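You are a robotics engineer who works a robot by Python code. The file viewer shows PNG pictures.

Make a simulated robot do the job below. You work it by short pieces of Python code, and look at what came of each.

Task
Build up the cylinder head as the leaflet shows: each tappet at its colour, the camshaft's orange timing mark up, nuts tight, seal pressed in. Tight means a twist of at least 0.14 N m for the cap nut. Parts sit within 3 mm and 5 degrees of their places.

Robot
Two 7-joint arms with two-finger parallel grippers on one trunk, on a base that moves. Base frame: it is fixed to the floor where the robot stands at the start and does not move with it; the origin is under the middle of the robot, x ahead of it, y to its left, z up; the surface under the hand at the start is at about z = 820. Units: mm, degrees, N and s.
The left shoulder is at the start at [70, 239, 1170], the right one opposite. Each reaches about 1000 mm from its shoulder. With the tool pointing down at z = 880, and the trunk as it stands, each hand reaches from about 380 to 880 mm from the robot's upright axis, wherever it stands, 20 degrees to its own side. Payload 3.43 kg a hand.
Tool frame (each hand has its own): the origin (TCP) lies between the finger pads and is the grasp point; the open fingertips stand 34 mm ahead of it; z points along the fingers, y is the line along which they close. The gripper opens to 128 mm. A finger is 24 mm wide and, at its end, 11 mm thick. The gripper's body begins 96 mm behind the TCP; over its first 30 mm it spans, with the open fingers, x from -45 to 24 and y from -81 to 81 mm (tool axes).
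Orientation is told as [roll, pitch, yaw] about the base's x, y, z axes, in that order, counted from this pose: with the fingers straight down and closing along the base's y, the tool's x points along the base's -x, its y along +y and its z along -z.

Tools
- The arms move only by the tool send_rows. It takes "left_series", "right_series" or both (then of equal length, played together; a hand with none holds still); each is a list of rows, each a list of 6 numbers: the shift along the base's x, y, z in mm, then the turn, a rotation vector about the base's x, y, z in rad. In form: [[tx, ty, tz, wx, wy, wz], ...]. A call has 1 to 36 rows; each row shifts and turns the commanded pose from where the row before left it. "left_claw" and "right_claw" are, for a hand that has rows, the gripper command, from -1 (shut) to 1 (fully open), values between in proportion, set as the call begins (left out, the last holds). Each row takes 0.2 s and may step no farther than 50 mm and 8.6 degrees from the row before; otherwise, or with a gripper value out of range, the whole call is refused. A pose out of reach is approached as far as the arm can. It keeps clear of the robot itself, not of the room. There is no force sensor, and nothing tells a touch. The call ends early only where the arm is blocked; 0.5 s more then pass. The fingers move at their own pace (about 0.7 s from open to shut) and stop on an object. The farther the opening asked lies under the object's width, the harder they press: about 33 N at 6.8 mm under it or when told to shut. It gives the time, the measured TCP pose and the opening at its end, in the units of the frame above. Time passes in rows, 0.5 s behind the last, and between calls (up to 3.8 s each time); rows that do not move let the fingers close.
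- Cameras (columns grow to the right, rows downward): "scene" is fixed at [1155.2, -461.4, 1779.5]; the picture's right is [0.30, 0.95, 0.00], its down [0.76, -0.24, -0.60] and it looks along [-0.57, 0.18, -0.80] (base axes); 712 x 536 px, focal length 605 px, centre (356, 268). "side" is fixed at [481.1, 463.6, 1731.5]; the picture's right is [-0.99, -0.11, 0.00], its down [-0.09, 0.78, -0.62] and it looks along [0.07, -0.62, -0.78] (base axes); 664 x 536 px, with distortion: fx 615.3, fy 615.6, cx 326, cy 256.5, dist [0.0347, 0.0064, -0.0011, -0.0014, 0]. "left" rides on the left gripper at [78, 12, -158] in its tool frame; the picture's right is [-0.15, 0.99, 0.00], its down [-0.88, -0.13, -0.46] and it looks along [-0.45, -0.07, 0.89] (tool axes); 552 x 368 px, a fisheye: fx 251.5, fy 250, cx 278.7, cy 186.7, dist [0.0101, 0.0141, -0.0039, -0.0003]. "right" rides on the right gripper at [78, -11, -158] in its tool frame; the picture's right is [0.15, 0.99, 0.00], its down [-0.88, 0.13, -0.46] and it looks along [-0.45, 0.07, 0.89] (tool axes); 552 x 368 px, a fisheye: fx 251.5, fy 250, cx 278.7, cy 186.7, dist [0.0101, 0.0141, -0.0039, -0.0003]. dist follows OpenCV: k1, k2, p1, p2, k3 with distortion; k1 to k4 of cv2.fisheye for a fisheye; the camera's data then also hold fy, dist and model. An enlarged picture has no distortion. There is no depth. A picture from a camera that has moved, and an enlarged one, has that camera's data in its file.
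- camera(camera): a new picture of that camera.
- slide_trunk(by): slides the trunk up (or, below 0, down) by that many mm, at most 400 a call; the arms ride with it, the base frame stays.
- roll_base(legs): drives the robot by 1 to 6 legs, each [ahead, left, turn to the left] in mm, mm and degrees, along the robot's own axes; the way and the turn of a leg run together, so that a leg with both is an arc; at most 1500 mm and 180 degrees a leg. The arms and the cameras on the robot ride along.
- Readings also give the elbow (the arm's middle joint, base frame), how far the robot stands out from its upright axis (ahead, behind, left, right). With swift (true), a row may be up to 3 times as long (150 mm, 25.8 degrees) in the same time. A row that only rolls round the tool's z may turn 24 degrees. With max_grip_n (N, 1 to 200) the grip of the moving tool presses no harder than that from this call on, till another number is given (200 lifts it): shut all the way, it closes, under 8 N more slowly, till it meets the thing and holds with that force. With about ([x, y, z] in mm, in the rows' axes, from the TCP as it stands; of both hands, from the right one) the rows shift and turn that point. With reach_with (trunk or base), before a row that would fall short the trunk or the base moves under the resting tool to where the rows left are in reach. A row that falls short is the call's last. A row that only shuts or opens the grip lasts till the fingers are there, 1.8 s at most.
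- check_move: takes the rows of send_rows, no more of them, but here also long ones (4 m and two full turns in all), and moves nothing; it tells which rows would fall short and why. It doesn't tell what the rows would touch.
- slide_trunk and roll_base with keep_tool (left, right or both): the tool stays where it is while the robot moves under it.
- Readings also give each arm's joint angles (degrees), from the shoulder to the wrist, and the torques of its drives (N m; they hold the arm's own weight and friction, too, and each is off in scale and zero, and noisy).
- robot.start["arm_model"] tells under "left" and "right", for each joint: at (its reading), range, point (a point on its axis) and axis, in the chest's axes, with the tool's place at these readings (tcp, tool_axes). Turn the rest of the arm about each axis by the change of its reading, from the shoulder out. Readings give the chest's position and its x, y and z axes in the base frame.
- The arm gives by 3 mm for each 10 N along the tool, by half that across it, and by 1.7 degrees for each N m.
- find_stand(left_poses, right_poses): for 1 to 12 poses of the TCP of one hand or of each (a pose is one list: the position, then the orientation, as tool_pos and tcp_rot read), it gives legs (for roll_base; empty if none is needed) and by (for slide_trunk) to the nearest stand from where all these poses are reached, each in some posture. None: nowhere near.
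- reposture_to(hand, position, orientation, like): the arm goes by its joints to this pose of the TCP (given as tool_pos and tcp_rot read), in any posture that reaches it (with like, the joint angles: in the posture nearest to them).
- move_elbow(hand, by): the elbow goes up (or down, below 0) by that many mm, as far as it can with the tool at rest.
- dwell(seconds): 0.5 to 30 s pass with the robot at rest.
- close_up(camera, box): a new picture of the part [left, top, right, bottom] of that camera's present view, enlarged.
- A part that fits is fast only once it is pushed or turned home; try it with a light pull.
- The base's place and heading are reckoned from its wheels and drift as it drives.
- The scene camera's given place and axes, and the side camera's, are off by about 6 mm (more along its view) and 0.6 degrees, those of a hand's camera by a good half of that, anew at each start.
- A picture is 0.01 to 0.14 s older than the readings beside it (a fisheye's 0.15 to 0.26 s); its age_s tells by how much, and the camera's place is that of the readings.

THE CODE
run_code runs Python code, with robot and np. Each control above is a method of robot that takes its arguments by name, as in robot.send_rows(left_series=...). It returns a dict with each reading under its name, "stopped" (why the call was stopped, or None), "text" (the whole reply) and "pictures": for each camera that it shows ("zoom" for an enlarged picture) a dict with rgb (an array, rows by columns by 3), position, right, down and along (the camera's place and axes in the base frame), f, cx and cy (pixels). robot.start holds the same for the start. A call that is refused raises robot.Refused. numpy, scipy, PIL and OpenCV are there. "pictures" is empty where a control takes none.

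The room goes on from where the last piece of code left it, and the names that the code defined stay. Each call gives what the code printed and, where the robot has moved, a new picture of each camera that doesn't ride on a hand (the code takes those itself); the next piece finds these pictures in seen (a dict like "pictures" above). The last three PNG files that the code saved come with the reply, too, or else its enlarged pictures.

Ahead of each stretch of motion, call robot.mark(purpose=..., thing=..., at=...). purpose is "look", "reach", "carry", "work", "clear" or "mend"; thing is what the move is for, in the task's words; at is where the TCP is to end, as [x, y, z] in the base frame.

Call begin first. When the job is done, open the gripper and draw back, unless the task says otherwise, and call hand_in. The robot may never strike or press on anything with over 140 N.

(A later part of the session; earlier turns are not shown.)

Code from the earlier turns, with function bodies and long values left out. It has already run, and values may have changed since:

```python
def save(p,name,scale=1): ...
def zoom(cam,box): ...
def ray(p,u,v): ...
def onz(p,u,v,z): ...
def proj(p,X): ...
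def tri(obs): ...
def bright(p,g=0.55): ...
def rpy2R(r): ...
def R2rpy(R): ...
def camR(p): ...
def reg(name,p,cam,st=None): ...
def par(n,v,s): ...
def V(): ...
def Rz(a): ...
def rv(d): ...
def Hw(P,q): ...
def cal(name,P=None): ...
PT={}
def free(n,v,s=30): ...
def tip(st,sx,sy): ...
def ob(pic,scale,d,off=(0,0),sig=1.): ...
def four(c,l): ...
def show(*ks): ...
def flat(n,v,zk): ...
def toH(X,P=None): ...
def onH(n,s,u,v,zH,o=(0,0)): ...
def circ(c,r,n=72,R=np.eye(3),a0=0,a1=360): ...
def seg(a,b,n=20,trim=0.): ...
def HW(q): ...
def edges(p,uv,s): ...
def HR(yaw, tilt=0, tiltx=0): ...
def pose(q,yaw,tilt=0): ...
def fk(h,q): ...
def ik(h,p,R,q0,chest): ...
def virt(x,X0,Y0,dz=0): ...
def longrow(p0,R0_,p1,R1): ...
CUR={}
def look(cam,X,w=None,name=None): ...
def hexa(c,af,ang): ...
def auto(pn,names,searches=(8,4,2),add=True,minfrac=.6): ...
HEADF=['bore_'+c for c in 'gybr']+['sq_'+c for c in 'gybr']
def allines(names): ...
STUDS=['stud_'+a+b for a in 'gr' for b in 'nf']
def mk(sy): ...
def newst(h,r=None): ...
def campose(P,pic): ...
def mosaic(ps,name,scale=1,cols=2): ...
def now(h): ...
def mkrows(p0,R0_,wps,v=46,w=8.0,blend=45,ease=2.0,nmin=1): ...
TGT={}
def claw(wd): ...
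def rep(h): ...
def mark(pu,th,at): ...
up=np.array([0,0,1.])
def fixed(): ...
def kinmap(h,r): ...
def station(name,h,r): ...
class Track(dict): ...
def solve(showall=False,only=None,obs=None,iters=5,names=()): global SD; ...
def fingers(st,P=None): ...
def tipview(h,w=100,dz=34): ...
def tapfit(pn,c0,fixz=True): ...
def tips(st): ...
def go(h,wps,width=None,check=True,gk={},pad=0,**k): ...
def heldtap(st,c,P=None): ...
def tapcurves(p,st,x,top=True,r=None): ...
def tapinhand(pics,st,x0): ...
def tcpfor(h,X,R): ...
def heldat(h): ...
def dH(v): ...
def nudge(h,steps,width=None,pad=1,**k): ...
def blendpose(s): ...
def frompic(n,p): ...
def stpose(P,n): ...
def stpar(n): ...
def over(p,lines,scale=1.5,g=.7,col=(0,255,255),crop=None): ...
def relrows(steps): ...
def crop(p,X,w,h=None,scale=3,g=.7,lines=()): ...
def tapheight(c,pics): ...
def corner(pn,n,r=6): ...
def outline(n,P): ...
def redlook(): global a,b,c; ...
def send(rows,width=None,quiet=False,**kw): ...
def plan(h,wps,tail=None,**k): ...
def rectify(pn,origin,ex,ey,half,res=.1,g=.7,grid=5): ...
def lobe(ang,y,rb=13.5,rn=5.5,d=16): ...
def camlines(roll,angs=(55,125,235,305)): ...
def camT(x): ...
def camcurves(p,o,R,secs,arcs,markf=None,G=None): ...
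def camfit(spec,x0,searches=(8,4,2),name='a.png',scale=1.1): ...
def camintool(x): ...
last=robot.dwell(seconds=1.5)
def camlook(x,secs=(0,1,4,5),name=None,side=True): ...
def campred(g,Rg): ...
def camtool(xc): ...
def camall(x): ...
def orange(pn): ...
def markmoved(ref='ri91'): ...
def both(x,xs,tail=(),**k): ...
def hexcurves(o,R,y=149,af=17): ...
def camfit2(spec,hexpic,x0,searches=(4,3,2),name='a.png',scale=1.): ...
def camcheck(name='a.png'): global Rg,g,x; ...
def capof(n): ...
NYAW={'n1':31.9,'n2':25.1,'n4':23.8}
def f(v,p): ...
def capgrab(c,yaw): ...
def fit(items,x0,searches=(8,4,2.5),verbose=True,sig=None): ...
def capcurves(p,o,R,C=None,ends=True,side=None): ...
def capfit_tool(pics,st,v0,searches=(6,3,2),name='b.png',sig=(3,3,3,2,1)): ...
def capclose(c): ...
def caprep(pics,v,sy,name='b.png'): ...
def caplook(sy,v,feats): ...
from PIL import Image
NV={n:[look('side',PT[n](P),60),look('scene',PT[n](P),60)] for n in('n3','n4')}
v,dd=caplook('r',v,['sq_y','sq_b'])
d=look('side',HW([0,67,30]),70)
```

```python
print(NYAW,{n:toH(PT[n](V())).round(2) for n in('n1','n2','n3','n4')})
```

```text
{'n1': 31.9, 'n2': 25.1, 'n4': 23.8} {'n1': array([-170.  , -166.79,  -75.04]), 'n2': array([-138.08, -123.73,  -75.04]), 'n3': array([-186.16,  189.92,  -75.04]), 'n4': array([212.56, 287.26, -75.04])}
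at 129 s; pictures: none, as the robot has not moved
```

```python
def hexH(c,yaw,af=13):  # flats' normals at tool-y for hand yaw `yaw`
    return hexa(HW(c),af,V()['H'][3]+yaw+90)
ims=[]
for n in('n3','n4'):
    c=toH(PT[n](V())); sc=[]
    for k in NV[n]:
        p=cal(k); best=[]
        for y0 in range(0,60,10):
            x=fit([(p,lambda x:hexH([x[0],x[1],c[2]],x[2],x[3]))],[c[0],c[1],y0,13],(6,4,3),verbose=False,sig=(2,2,30,.3)); best.append((fit.med,x))
        m,x=min(best,key=lambda a:a[0]); print(n,k,m.round(2),x.round(2),[ (b[0].round(2),b[1][2].round(0)) for b in best])
        ims.append(over(p,hexH([x[0],x[1],c[2]],x[2],x[3]),1.))
mosaic(ims,'a.png',cols=2)
```

```text
n3 si147 0.21 [-186.16  190.37   71.69   12.6 ] [(np.float64(0.27), np.float64(13.0)), (np.float64(0.27), np.float64(13.0)), (np.float64(0.28), np.float64(12.0)), (np.float64(0.31), np.float64(12.0)), (np.float64(0.41), np.float64(15.0)), (np.float64(0.21), np.float64(72.0))]
n3 sc148 0.22 [-185.69  190.09   72.45   12.43] [(np.float64(0.24), np.float64(12.0)), (np.float64(0.24), np.float64(12.0)), (np.float64(0.22), np.float64(12.0)), (np.float64(0.23), np.float64(12.0)), (np.float64(0.59), np.float64(16.0)), (np.float64(0.22), np.float64(72.0))]
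n4 si149 0.18 [213.18 287.28  22.4   13.09] [(np.float64(0.63), np.float64(20.0)), (np.float64(0.2), np.float64(22.0)), (np.float64(0.2), np.float64(22.0)), (np.float64(0.19), np.float64(22.0)), (np.float64(0.18), np.float64(22.0)), (np.float64(1.77), np.float64(56.0))]
n4 sc150 0.21 [213.27 287.32  23.05  12.06] [(np.float64(0.45), np.float64(21.0)), (np.float64(0.29), np.float64(23.0)), (np.float64(0.21), np.float64(23.0)), (np.float64(0.22), np.float64(23.0)), (np.float64(0.26), np.float64(23.0)), (np.float64(1.0), np.float64(36.0))]
at 129 s; pictures: a.png
```

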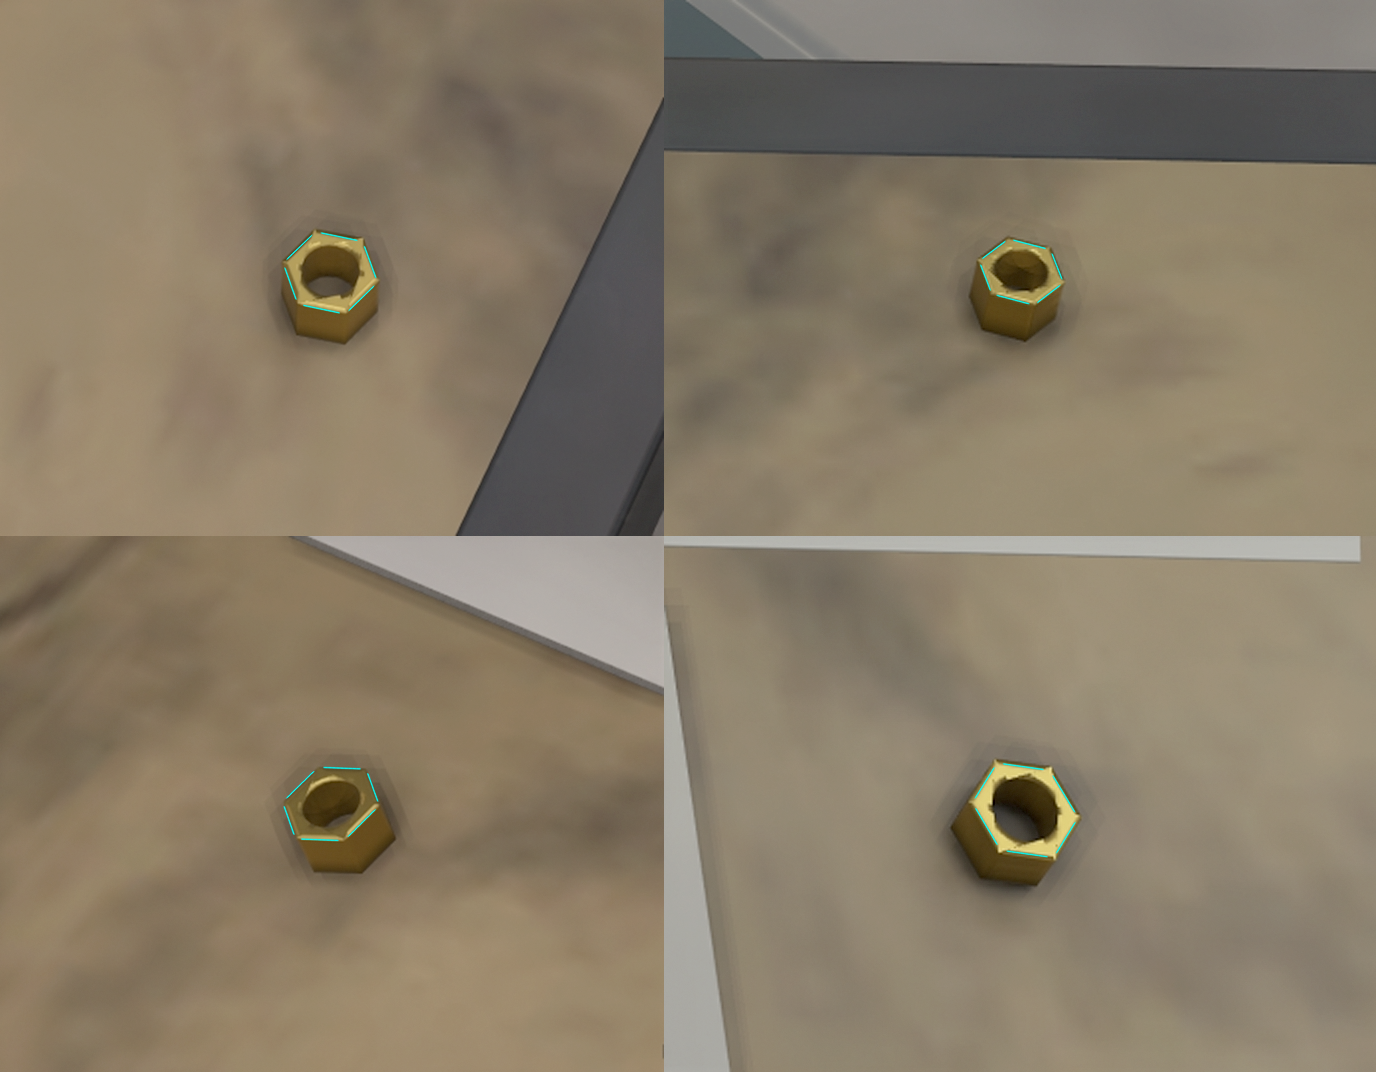

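```python
NYAW['n3']=12.2; NYAW['n4']=22.8
mark('clear','bearing cap',HW([0.3,55,115]))
send({'left':[[0.]*6]},{'left':94})
c3=np.array([-186.0,190.2,-75.04])
mark('reach','cap nut',HW(c3+[0,0,26.5]))
rows=plan('left',[(HW([0.3,55,128]),None,25),(HW([-130,150,125]),HR(140)),(HW(c3+[0,0,110]),HR(185)),(HW(c3+[0,0,54]),HR(192.2))],tail=(5,3,1.5,.5))
print(len(rows),robot.check_move(left_series=rows)['text'])
k=next(i for i in range(len(rows)) if sum(x[2] for x in rows[:i+1])>40)+1; print(k)
send({'left':rows[:k]},quiet=True); send({'left':rows[k:]},{'left':26})
fixed()
```

```text
t 129.5 L129 H [-0.52 55.5  65.58]  err [-0.57  0.47 -0.67] rot [-0.22  0.11 -0.09] w 93.4 read-pic [1.2 0.4 0.1] 
   q [100.2, 18.4, -97.8, 100.5, -81.7, 83.4, -9.2] tq [25.92, -0.03, 10.32, -2.14, 0.12, 0.3, -0.01] chest z 1169.3
   meas-cmd [-2.1  3.5 -1.3] [ 0.23 -0.02  0.03]
21 every row is in reach
2
t 134.7 L133 H [-184.41  189.76  -20.6 ]  err [ 1.59 -0.44  0.44] rot [0.27 0.24 0.06] w 25.2 read-pic [0.9 2.5 1.1] 
   q [100.3, 36.3, -112.7, 140.8, -97.4, 73.4, 116.1] tq [19.56, -0.46, 7.74, -0.37, -0.01, 0.23, 0.06] chest z 1171.2
   meas-cmd [-0.8  3.1 -0.8] [0.22 0.5  0.1 ]
at 135 s; pictures: scene, side
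```

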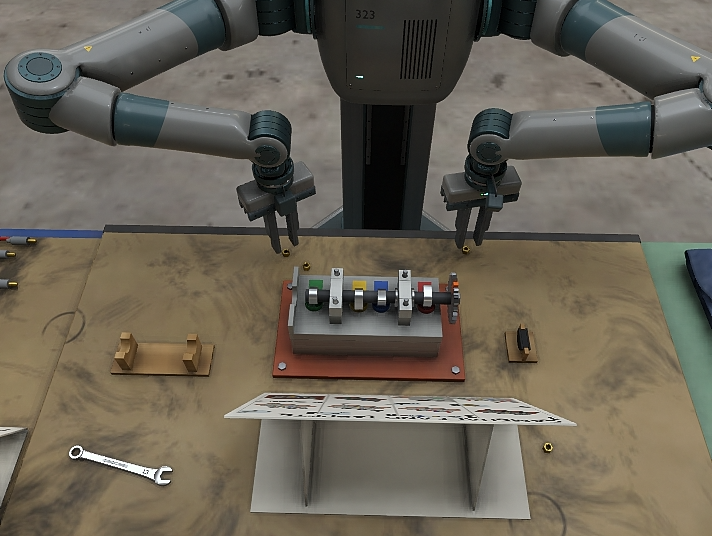

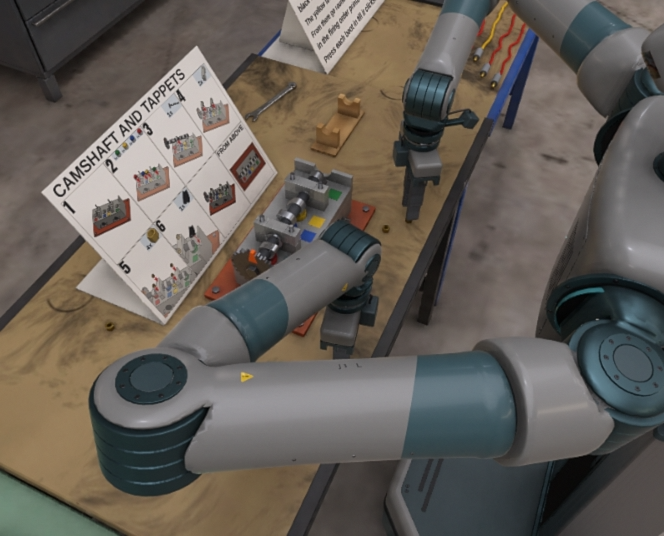

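```python
def nutcurves(o,R,af=13,hole=4.4,bottom=None,p=None):
    # nut top centre o; R columns: x,y (flat normal),z (up)
    q=[o+R@[af/np.sqrt(3)*np.cos(a),af/np.sqrt(3)*np.sin(a),0] for a in np.radians(np.arange(7)*60)]
    L=[seg(q[i],q[i+1],10,.15) for i in range(6)]
    return L,q
def nutfit(h,pics,v0,searches=(8,5,3),sig=(3,3,.5,6,.3),name=None,skip=(),verbose=True):
    o,R=stpose(V(),CUR[h])
    def cur(v,p):
        L,q=nutcurves(o+R@v[:3],R@rv([0,0,v[3]])@np.diag([-1.,1,-1]),v[4]); return [l for i,l in enumerate(L) if i not in skip]
    its=[(cal(k),(lambda v,p=cal(k):cur(v,p))) for k in pics]
    v=fit(its,v0,searches,sig=sig,verbose=verbose)
    return v,[over(p,f(v),1.) for p,f in its]
ims=[]; NV0={}
for h,n in(('right','n1'),('left','n3')):
    X=PT[n](V()); a=look(h,X,60); b=tipview(h,100); p,R=now(h); v0=[*(R.T@(X-p)),0,13]; print(np.round(v0,2))
    v,im=nutfit(h,[a],v0,(14,10,6,4)); NV0[h]=v; ims+=im+[over(cal(b),fingers(CUR[h]),1.)]
mosaic(ims,'a.png',cols=2)
```

```text
[ 0.5  -0.61 53.91  0.   13.  ]
  fit [0.66, -0.62, 54.05, 0.69, 12.17] n 60 med 0.44
[-1.51 -0.23 54.45  0.   13.  ]
  fit [-1.16, 0.44, 54.59, -0.04, 12.14] n 60 med 0.36
at 135 s; pictures: a.png
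```

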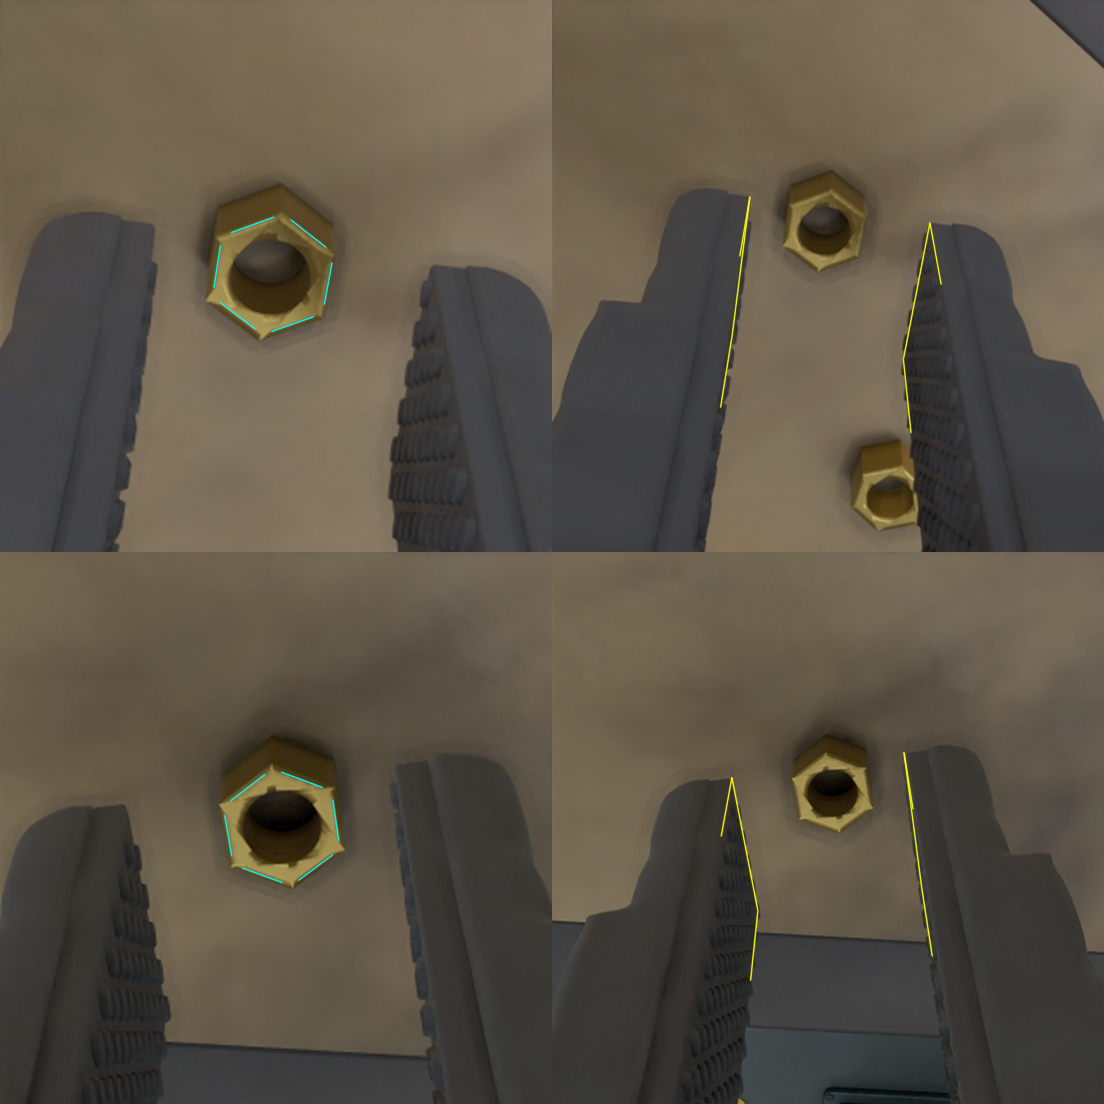

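```python
def toolmove(h,d,prof=(0.3,0.33,0.2,0.1,0.05,0.02),lat=(0.6,0.4),width=None,rz=0,**k):
    p,R=now(h); Rl=Rz(0)
    dv=R@np.array(d,float); dz=np.array([0,0,dv[2]]); dl=dv-dz; prof=np.array(prof)/sum(prof); la=np.zeros(len(prof)); la[:len(lat)]=lat
    rows=[[*map(float,dz*a+dl*b),0.,0.,float(np.radians(rz)*b)] for a,b in zip(prof,la)]
    TGT[h]=(p+dv,Rz(rz)@R)
    return send({h:rows},None if width is None else {h:width},**k)
mark('reach','cap nut',PT['n1'](V())+up*26.5)
v=NV0['right']; r=toolmove('right',[v[0]*.7,v[1]*.7,v[2]-26.8])
fixed(); X=PT['n1'](V()); a=look('right',X,60); p,R=now('right'); v0=[*(R.T@(X-p)),0,12.2]; print(np.round(v0,2))
v,im=nutfit('right',[a],v0,(14,10,6,4)); s1=look('side',X,50); s2=look('scene',X,50)
mosaic(im+[over(cal(s),fingers(CUR['right']),1.) for s in(s1,s2)],'a.png',cols=3)
```

```text
t 136.4 R136 H [-170.88 -165.62  -48.83]  err [-0.73  1.16 -0.46] rot [0.   0.01 0.02] w 25.6 read-pic [ 2.5 -0.1  1.4] 
   q [92.4, 47.5, -109.3, 139.7, -102.8, 77.2, -118.5] tq [19.45, 0.63, 7.43, 1.37, 0.18, 0.09, -0.12] chest z 1171.2
   meas-cmd [-1.7 -0.4 -0.7] [ 0.09 -0.08 -0.03]
[ 2.00e-02 -1.55e+00  2.62e+01  0.00e+00  1.22e+01]
  fit [0.48, -2.03, 26.23, 0.6, 12.06] n 60 med 0.37
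at 136 s; pictures: scene, side, a.png
```

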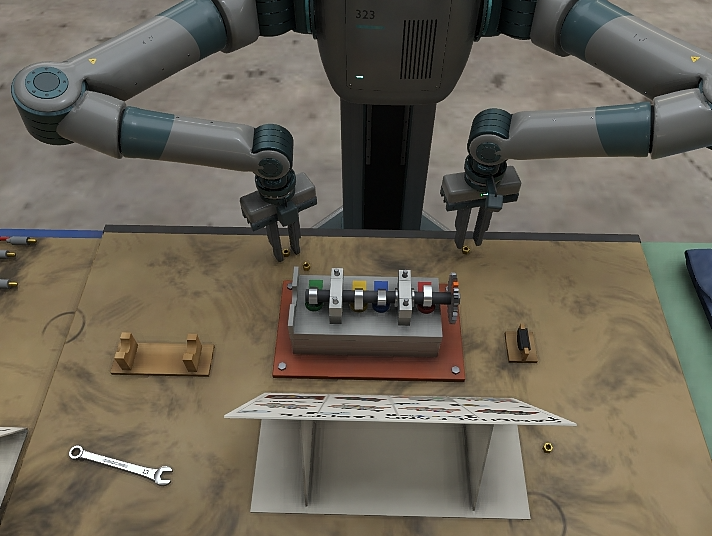

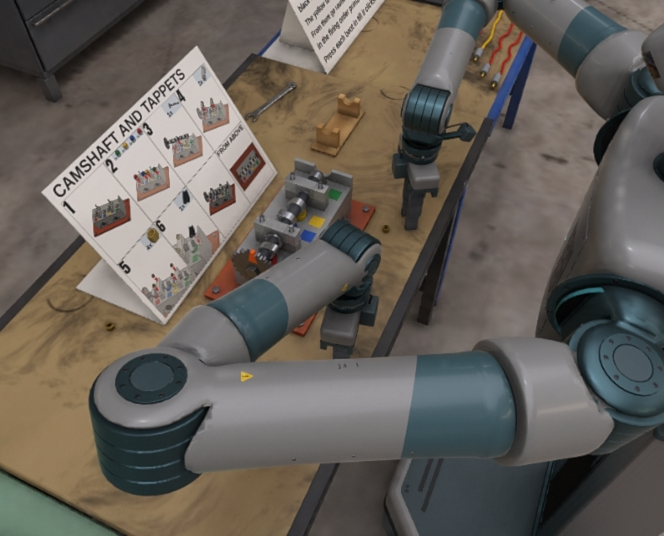

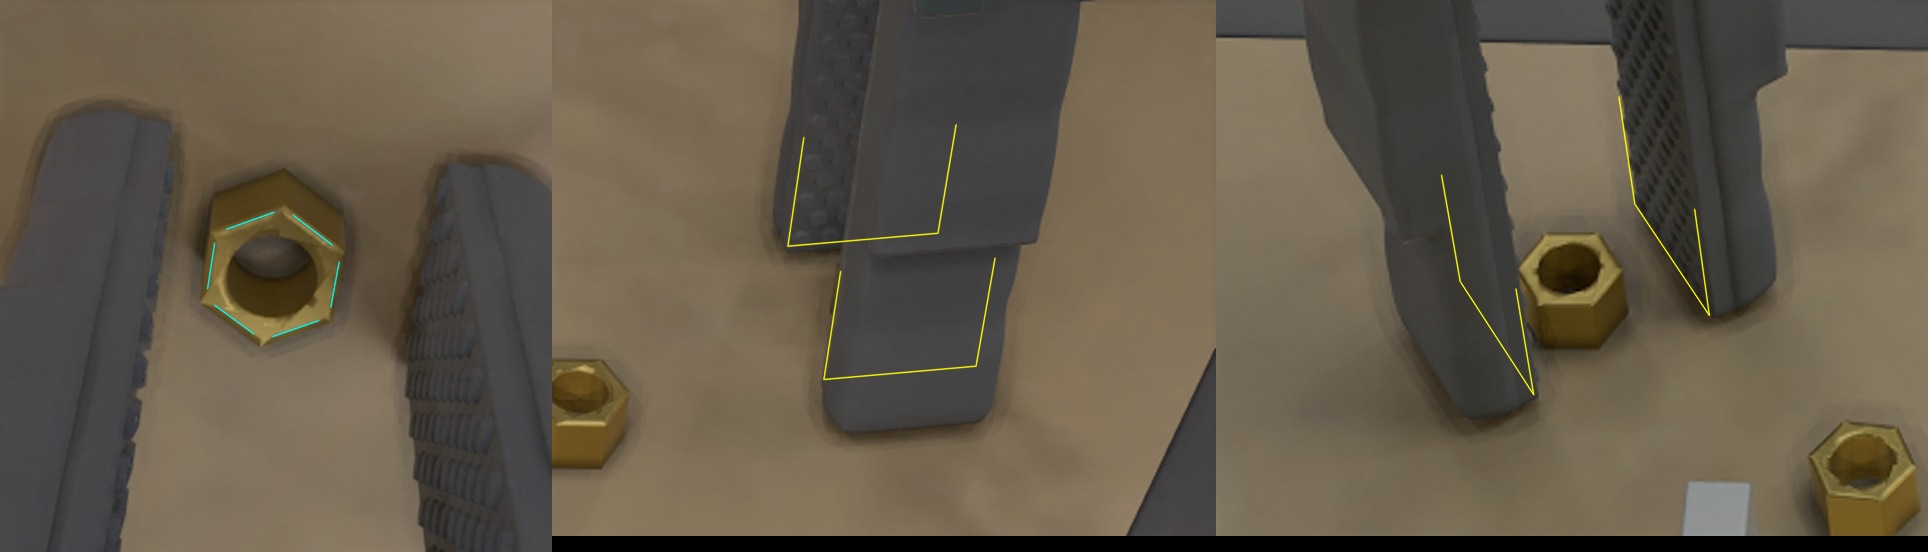

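```python
r=send({'right':[[0.]*6]},{'right':0})
fixed(); a=look('right',X,60); v,im=nutfit('right',[a],[v[0],0,v[2],0,12.1],(12,8,6,4),sig=(3,3,.3,6,.3)); s2=look('scene',X,50)
mosaic(im+[over(cal(s),fingers(CUR['right']),1.) for s in(s2,)],'a.png',cols=3)
```

```text
t 137.0 R138 H [-169.32 -165.38  -48.83]  err [ 0.83  1.4  -0.46] rot [0.   0.05 0.07] w 12.4 read-pic [ 2.8  0.8 -0.8] 
   q [92.5, 47.6, -109.2, 139.5, -102.6, 77.1, -118.8] tq [19.51, 0.65, 7.42, 1.24, 0.2, -0.01, -0.11] chest z 1171.2
   meas-cmd [-0.1 -0.2 -0.7] [ 0.09 -0.04  0.02]
  fit [0.34, 0.69, 26.22, 0.15, 12.27] n 60 med 0.51
at 137 s; pictures: scene, side, a.png
```

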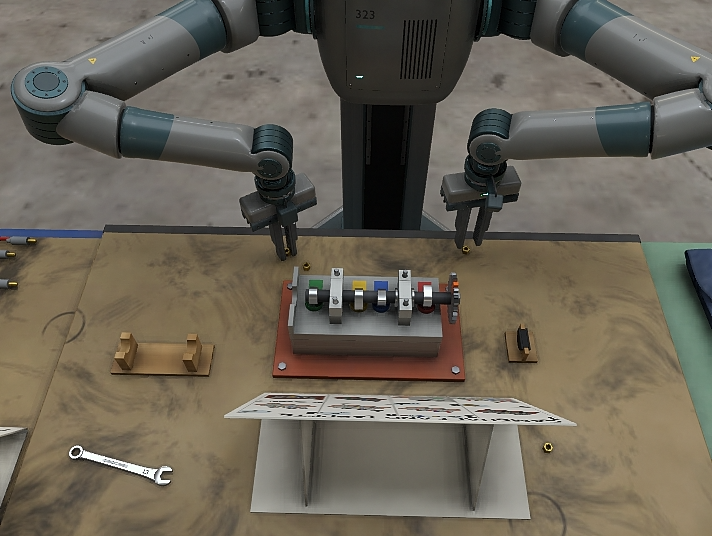

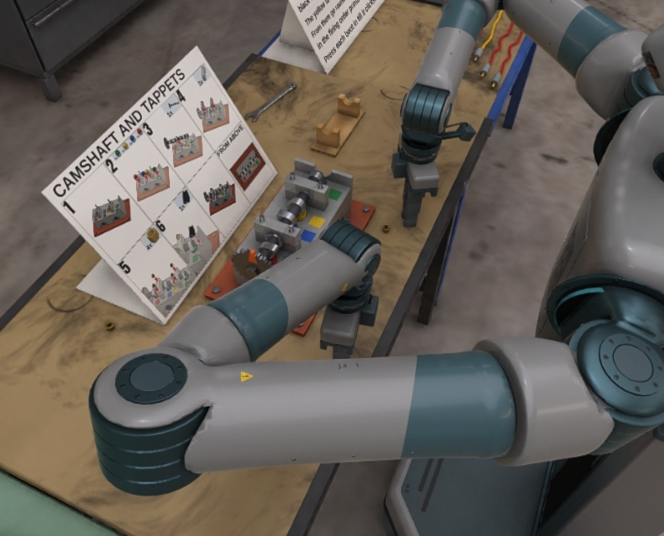

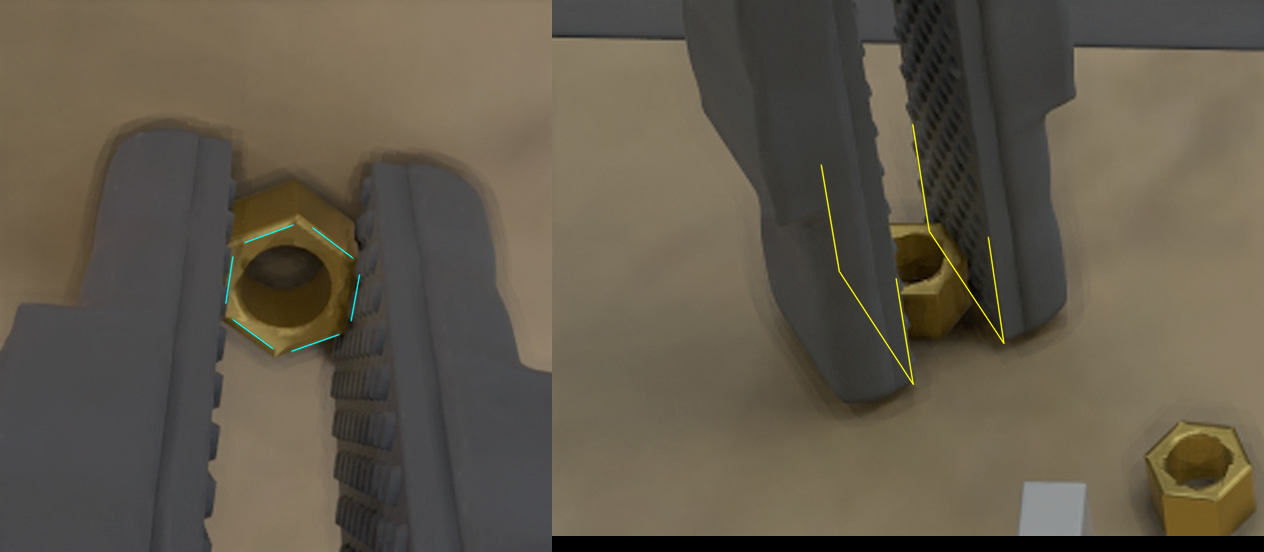

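```python
def chest(): return (np.array(last['chest position']),np.array(last['chest axes']).T)
def stud(n): return toH(PT['stud_'+n](V()))
NUTV={'right':np.array([0.34,0.1,26.2])}
S=stud('gf'); print(S)
for y in(50,60,70): print(y,ik('right',HW(S+[0,0,42]),HR(y),np.array(last['right_joint angles']),chest()))
Rt=HR(62); T=HW(S+[0,0,17.5])-Rt@NUTV['right']; p,R=now('right'); q=toH(p)
rows=plan('right',[(HW([q[0],q[1],60]),None),(HW([-70,-110,145]),HR(50)),(T+up*28,Rt,22),(T,Rt)],tail=(5,3,1.5,.5))
print(len(rows),robot.check_move(right_series=rows)['text'])
```

```text
[ 27.9815745  -56.95733229  61.01195616]
50 (array([ 101.,   27.,  -95.,   99.,  -80.,   89., -159.]), np.float64(0.0))
60 (array([ 101.,   27.,  -94.,   99.,  -81.,   89., -169.]), np.float64(0.0))
70 (array([  89.,   27.,  -78.,  101.,  -90.,  102., -172.]), np.float64(15.9))
14 every row is in reach
at 137 s; pictures: scene, side
```

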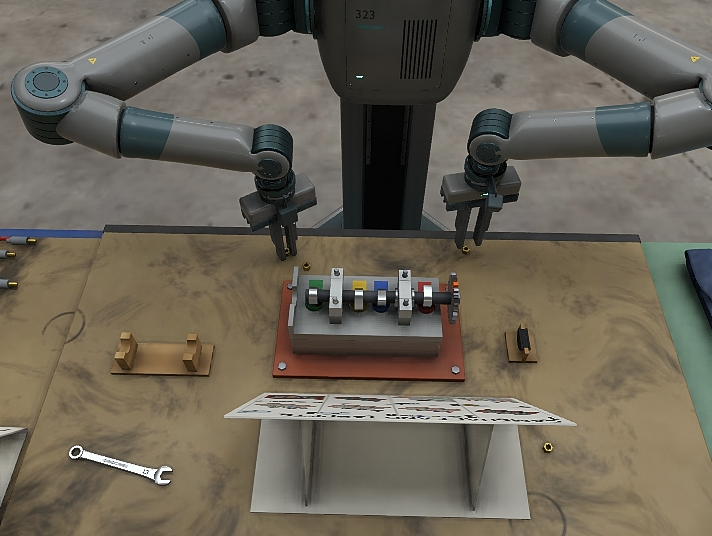

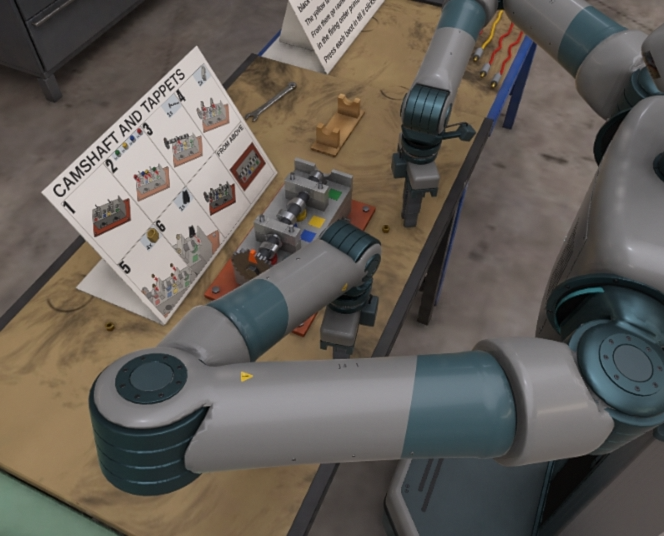

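```python
Rt=HR(45); T=HW(S+[0,0,17.5])-Rt@NUTV['right']
mark('carry','cap nut',T-up*14)
r=go('right',[(HW([q[0],q[1],60]),None),(HW([-70,-110,145]),HR(40)),(T+up*28,Rt,22),(T,Rt)],tail=(5,3,1.5,.5))
fixed(); X=HW(S)
a=look('right',X,190); b=tipview('right',70); s1=look('side',X+up*5,60); s2=look('scene',X+up*5,60)
auto(a,['sq_g','sq_y','sq_b','bolt_gn','bolt_gf'],(8,4,2),minfrac=.45); solve(names=(a,)); rep('right')
def studlines(n): 
    s=PT['stud_'+n](V()); return [(circ(s,2.85),(255,0,255))]
def heldnut(h,v=None):
    v=NUTV[h] if v is None else v; o,R=now(h); L,q=nutcurves(o+R@v[:3],R@np.diag([-1.,1,-1]),13); L2,q2=nutcurves(o+R@(v[:3]+[0,0,10]),R@np.diag([-1.,1,-1]),13)
    return [np.array(q),(np.array(q2),(0,255,0)),circ(o+R@v[:3],4.45)]
mosaic([over(cal(a),allines(HEADF+STUDS),1.)]+[over(cal(k),fingers(CUR['right'])+studlines('gf')+heldnut('right'),1.) for k in(b,s1,s2)],'a.png',cols=2)
```

```text
t 139.9 R140 H [ 28.98 -57.43 105.78]  err [ 0.69 -0.64  1.07] rot [-0.01  0.1   0.23] w 12.4 read-pic [-0.6 -0.4  0.5] 
   q [104.3, 26.9, -98.2, 99.3, -77.9, 86.4, -154.2] tq [26.36, -0.34, 9.45, -1.33, -0.03, -0.04, -0.02] chest z 1169.6
   meas-cmd [ 0.8 -0.9 -0.1] [0.06 0.09 0.23]
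ri175 sq_g(0.4,2.1|1.00) sq_y(0.3,1.3|0.78) sq_b(0.3,1.0|1.00) bolt_gf(2.0,2.6|0.62)
rms 0.45 of 407 outliers [('L_cam', 'tb', [-1.1, 2.5]), ('le108', 'n2', [1.6, 2.9])]
   ri175 4 rms 0.29
t 139.9 R140 H [ 28.86 -57.9  106.23]  err [ 0.65 -1.23  1.52] rot [-0.13  0.09  0.16] w 12.4 read-pic [-0.6 -0.4  0.5] 
   q [104.3, 26.9, -98.2, 99.3, -77.9, 86.4, -154.2] tq [26.36, -0.34, 9.45, -1.33, -0.03, -0.04, -0.02] chest z 1169.6
at 140 s; pictures: scene, side, a.png
```

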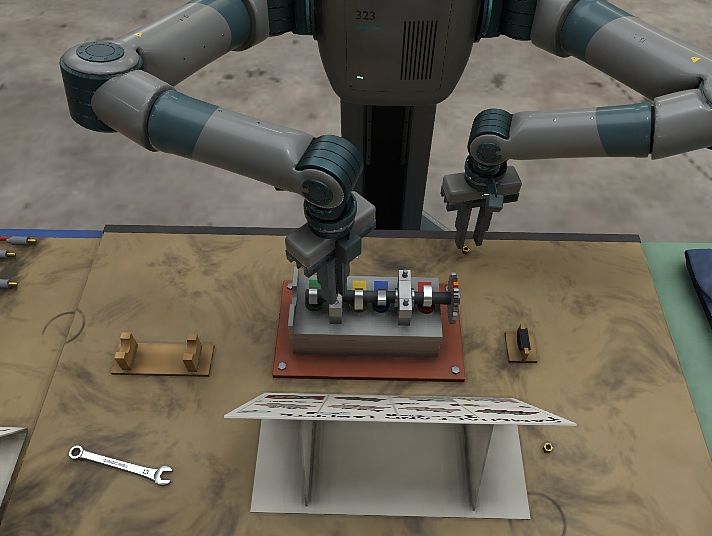

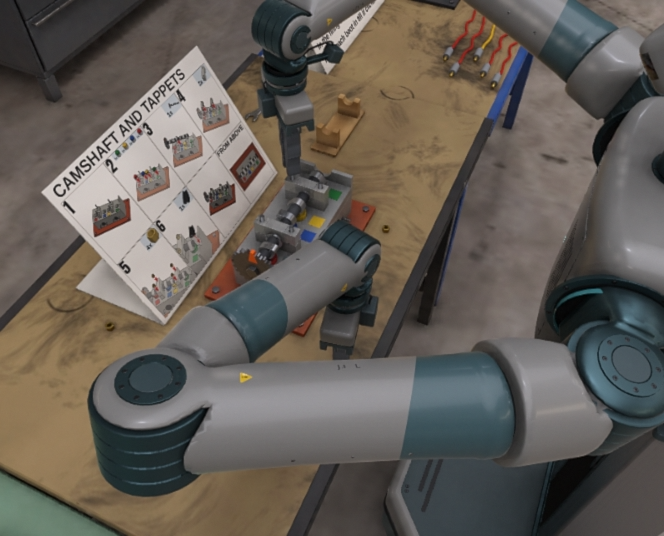

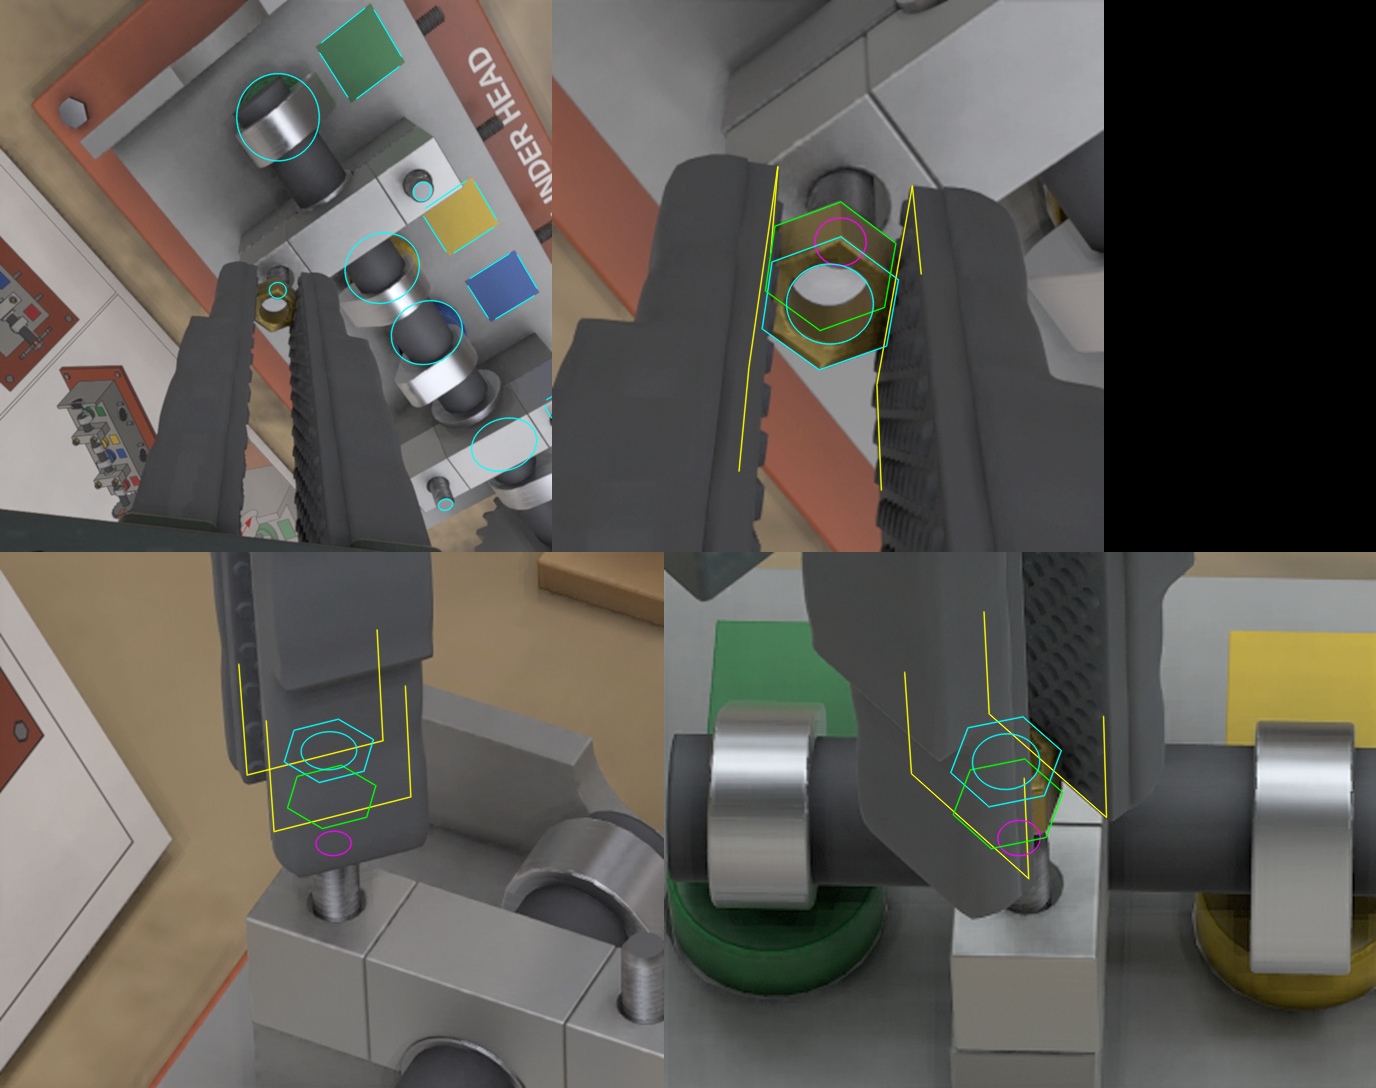

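```python
FE=['sq_g','sq_y','sq_b','sq_r','bolt_gn','bolt_gf','bolt_rn','bolt_rf']
def nutlook(h,n,feats=FE,name='a.png',show=True):
    fixed(); X=PT['stud_'+n](V()); o,R=now(h)
    a=look(h,X,200); b=tipview(h,70); s1=look('side',X,60); s2=look('scene',X,60)
    auto(a,feats,(8,4,2),minfrac=.55); solve(names=(a,)); rep(h)
    o,R=now(h); bot=toH(o+R@(NUTV[h]+[0,0,10])); d=bot-stud(n); tl=Rz(-V()['H'][3])@R[:,2]
    print('nut bottom - stud top',d.round(2),'tool z in H (deg)',np.degrees(tl[:2]).round(2))
    if show: mosaic([over(cal(a),allines(HEADF+STUDS),1.)]+[over(cal(k),fingers(CUR[h])+studlines(n)+heldnut(h),1.) for k in(b,s1,s2)],name,cols=2)
    nutlook.pics=(a,b,s1,s2)
    return d
r=nudge('right',[(-0.45,0.8,-2.8),(0,0,-2.3),(0,0,-0.9)],pad=0)
d=nutlook('right','gf',['sq_g','sq_y','sq_b','bolt_gf'])
```

```text
t 140.8 R142 H [ 26.91 -57.78  99.74]  err [-1.5  -0.69 -0.49] rot [0.01 0.02 0.02] w 12.3 read-pic [ 0.1 -0.4 -0.5] 
   q [103.8, 27.0, -98.4, 99.8, -78.4, 86.0, -153.8] tq [26.19, -0.09, 8.79, -2.1, 0.04, -0.08, -0.02] chest z 1169.6
   meas-cmd [-0.8 -2.  -0.2] [0.03 0.12 0.21]
ri179 sq_g(-1.8,-2.2|1.00) sq_y(-1.3,-1.4|0.80) sq_b(-1.3,-1.3|1.00) bolt_gf(-2.2,-1.5|0.83)
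rms 0.45 of 411 outliers [('L_cam', 'tb', [-1.1, 2.5]), ('le108', 'n2', [1.6, 2.9])]
   ri179 4 rms 0.21
t 140.8 R142 H [ 26.77 -57.01  99.53]  err [-1.64  0.11 -0.64] rot [0.08 0.05 0.03] w 12.3 read-pic [ 0.1 -0.4 -0.5] 
   q [103.8, 27.0, -98.4, 99.8, -78.4, 86.0, -153.8] tq [26.19, -0.09, 8.79, -2.1, 0.04, -0.08, -0.02] chest z 1169.6
nut bottom - stud top [-1.61 -0.25  2.32] tool z in H (deg) [-0.14 -0.05]
at 141 s; pictures: scene, side, a.png
```

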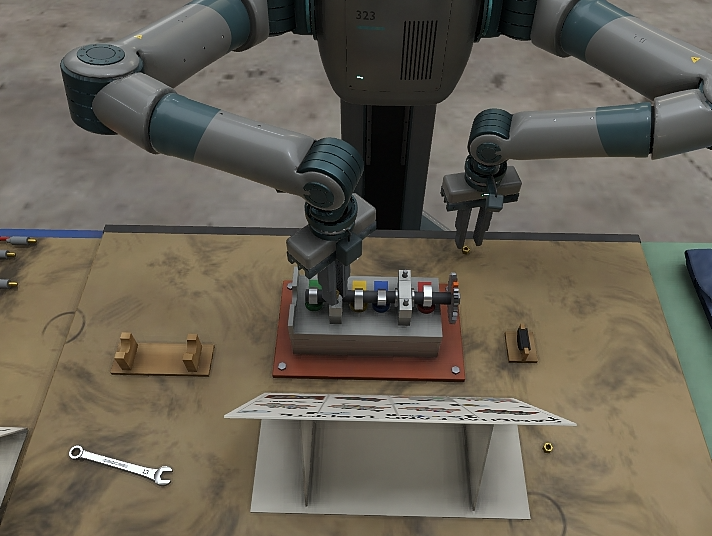

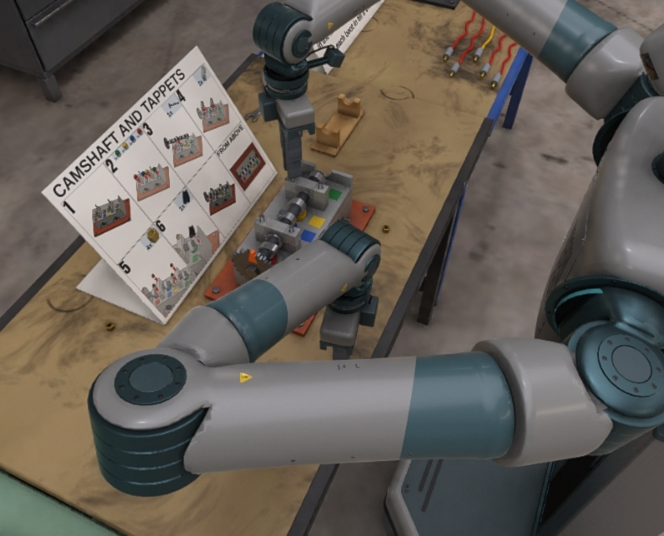

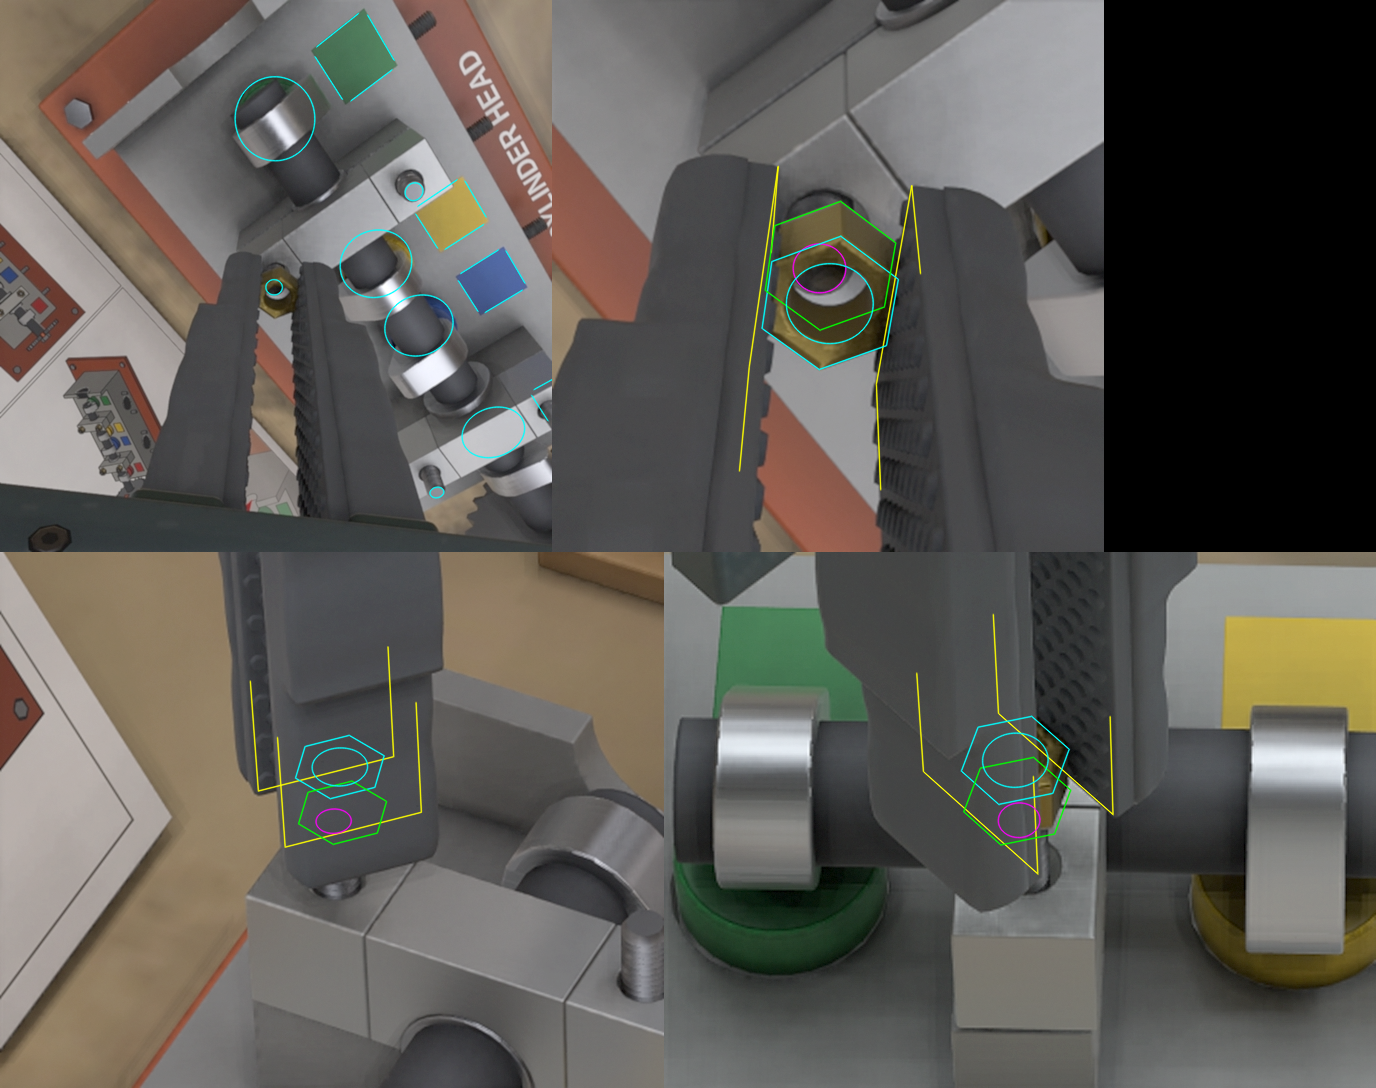

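```python
r=nudge('right',[(0.9,0.15,-0.8),(0,0,-0.8)],pad=0)
d=nutlook('right','gf',['sq_g','sq_y','sq_b','bolt_gf'])
```

```text
t 141.6 R144 H [ 29.07 -56.87  97.81]  err [ 1.4  -0.01 -0.12] rot [-0.1  -0.01  0.02] w 12.3 read-pic [-0.2 -0.1  0.4] 
   q [103.6, 27.0, -98.4, 99.6, -78.6, 85.9, -153.9] tq [25.92, 0.57, 9.99, -1.62, 0.1, -0.02, 0.04] chest z 1169.6
   meas-cmd [ 0.4 -1.3 -0.5] [-0.03  0.13  0.22]
ri183 sq_g(-3.2,0.9|1.00) sq_y(-2.7,1.0|0.78) sq_b(-2.6,0.9|1.00) bolt_gf(-2.6,1.1|0.78)
rms 0.45 of 415 outliers [('L_cam', 'tb', [-1.1, 2.5]), ('le108', 'n2', [1.6, 2.9])]
   ri183 4 rms 0.21
t 141.6 R144 H [ 28.09 -56.56  97.56]  err [ 0.42  0.31 -0.22] rot [-0.08  0.06  0.01] w 12.3 read-pic [-0.2 -0.1  0.4] 
   q [103.6, 27.0, -98.4, 99.6, -78.6, 85.9, -153.9] tq [25.92, 0.57, 9.99, -1.62, 0.1, -0.02, 0.04] chest z 1169.6
nut bottom - stud top [-0.33  0.15  0.35] tool z in H (deg) [-0.2  -0.13]
at 142 s; pictures: scene, side, a.png
```

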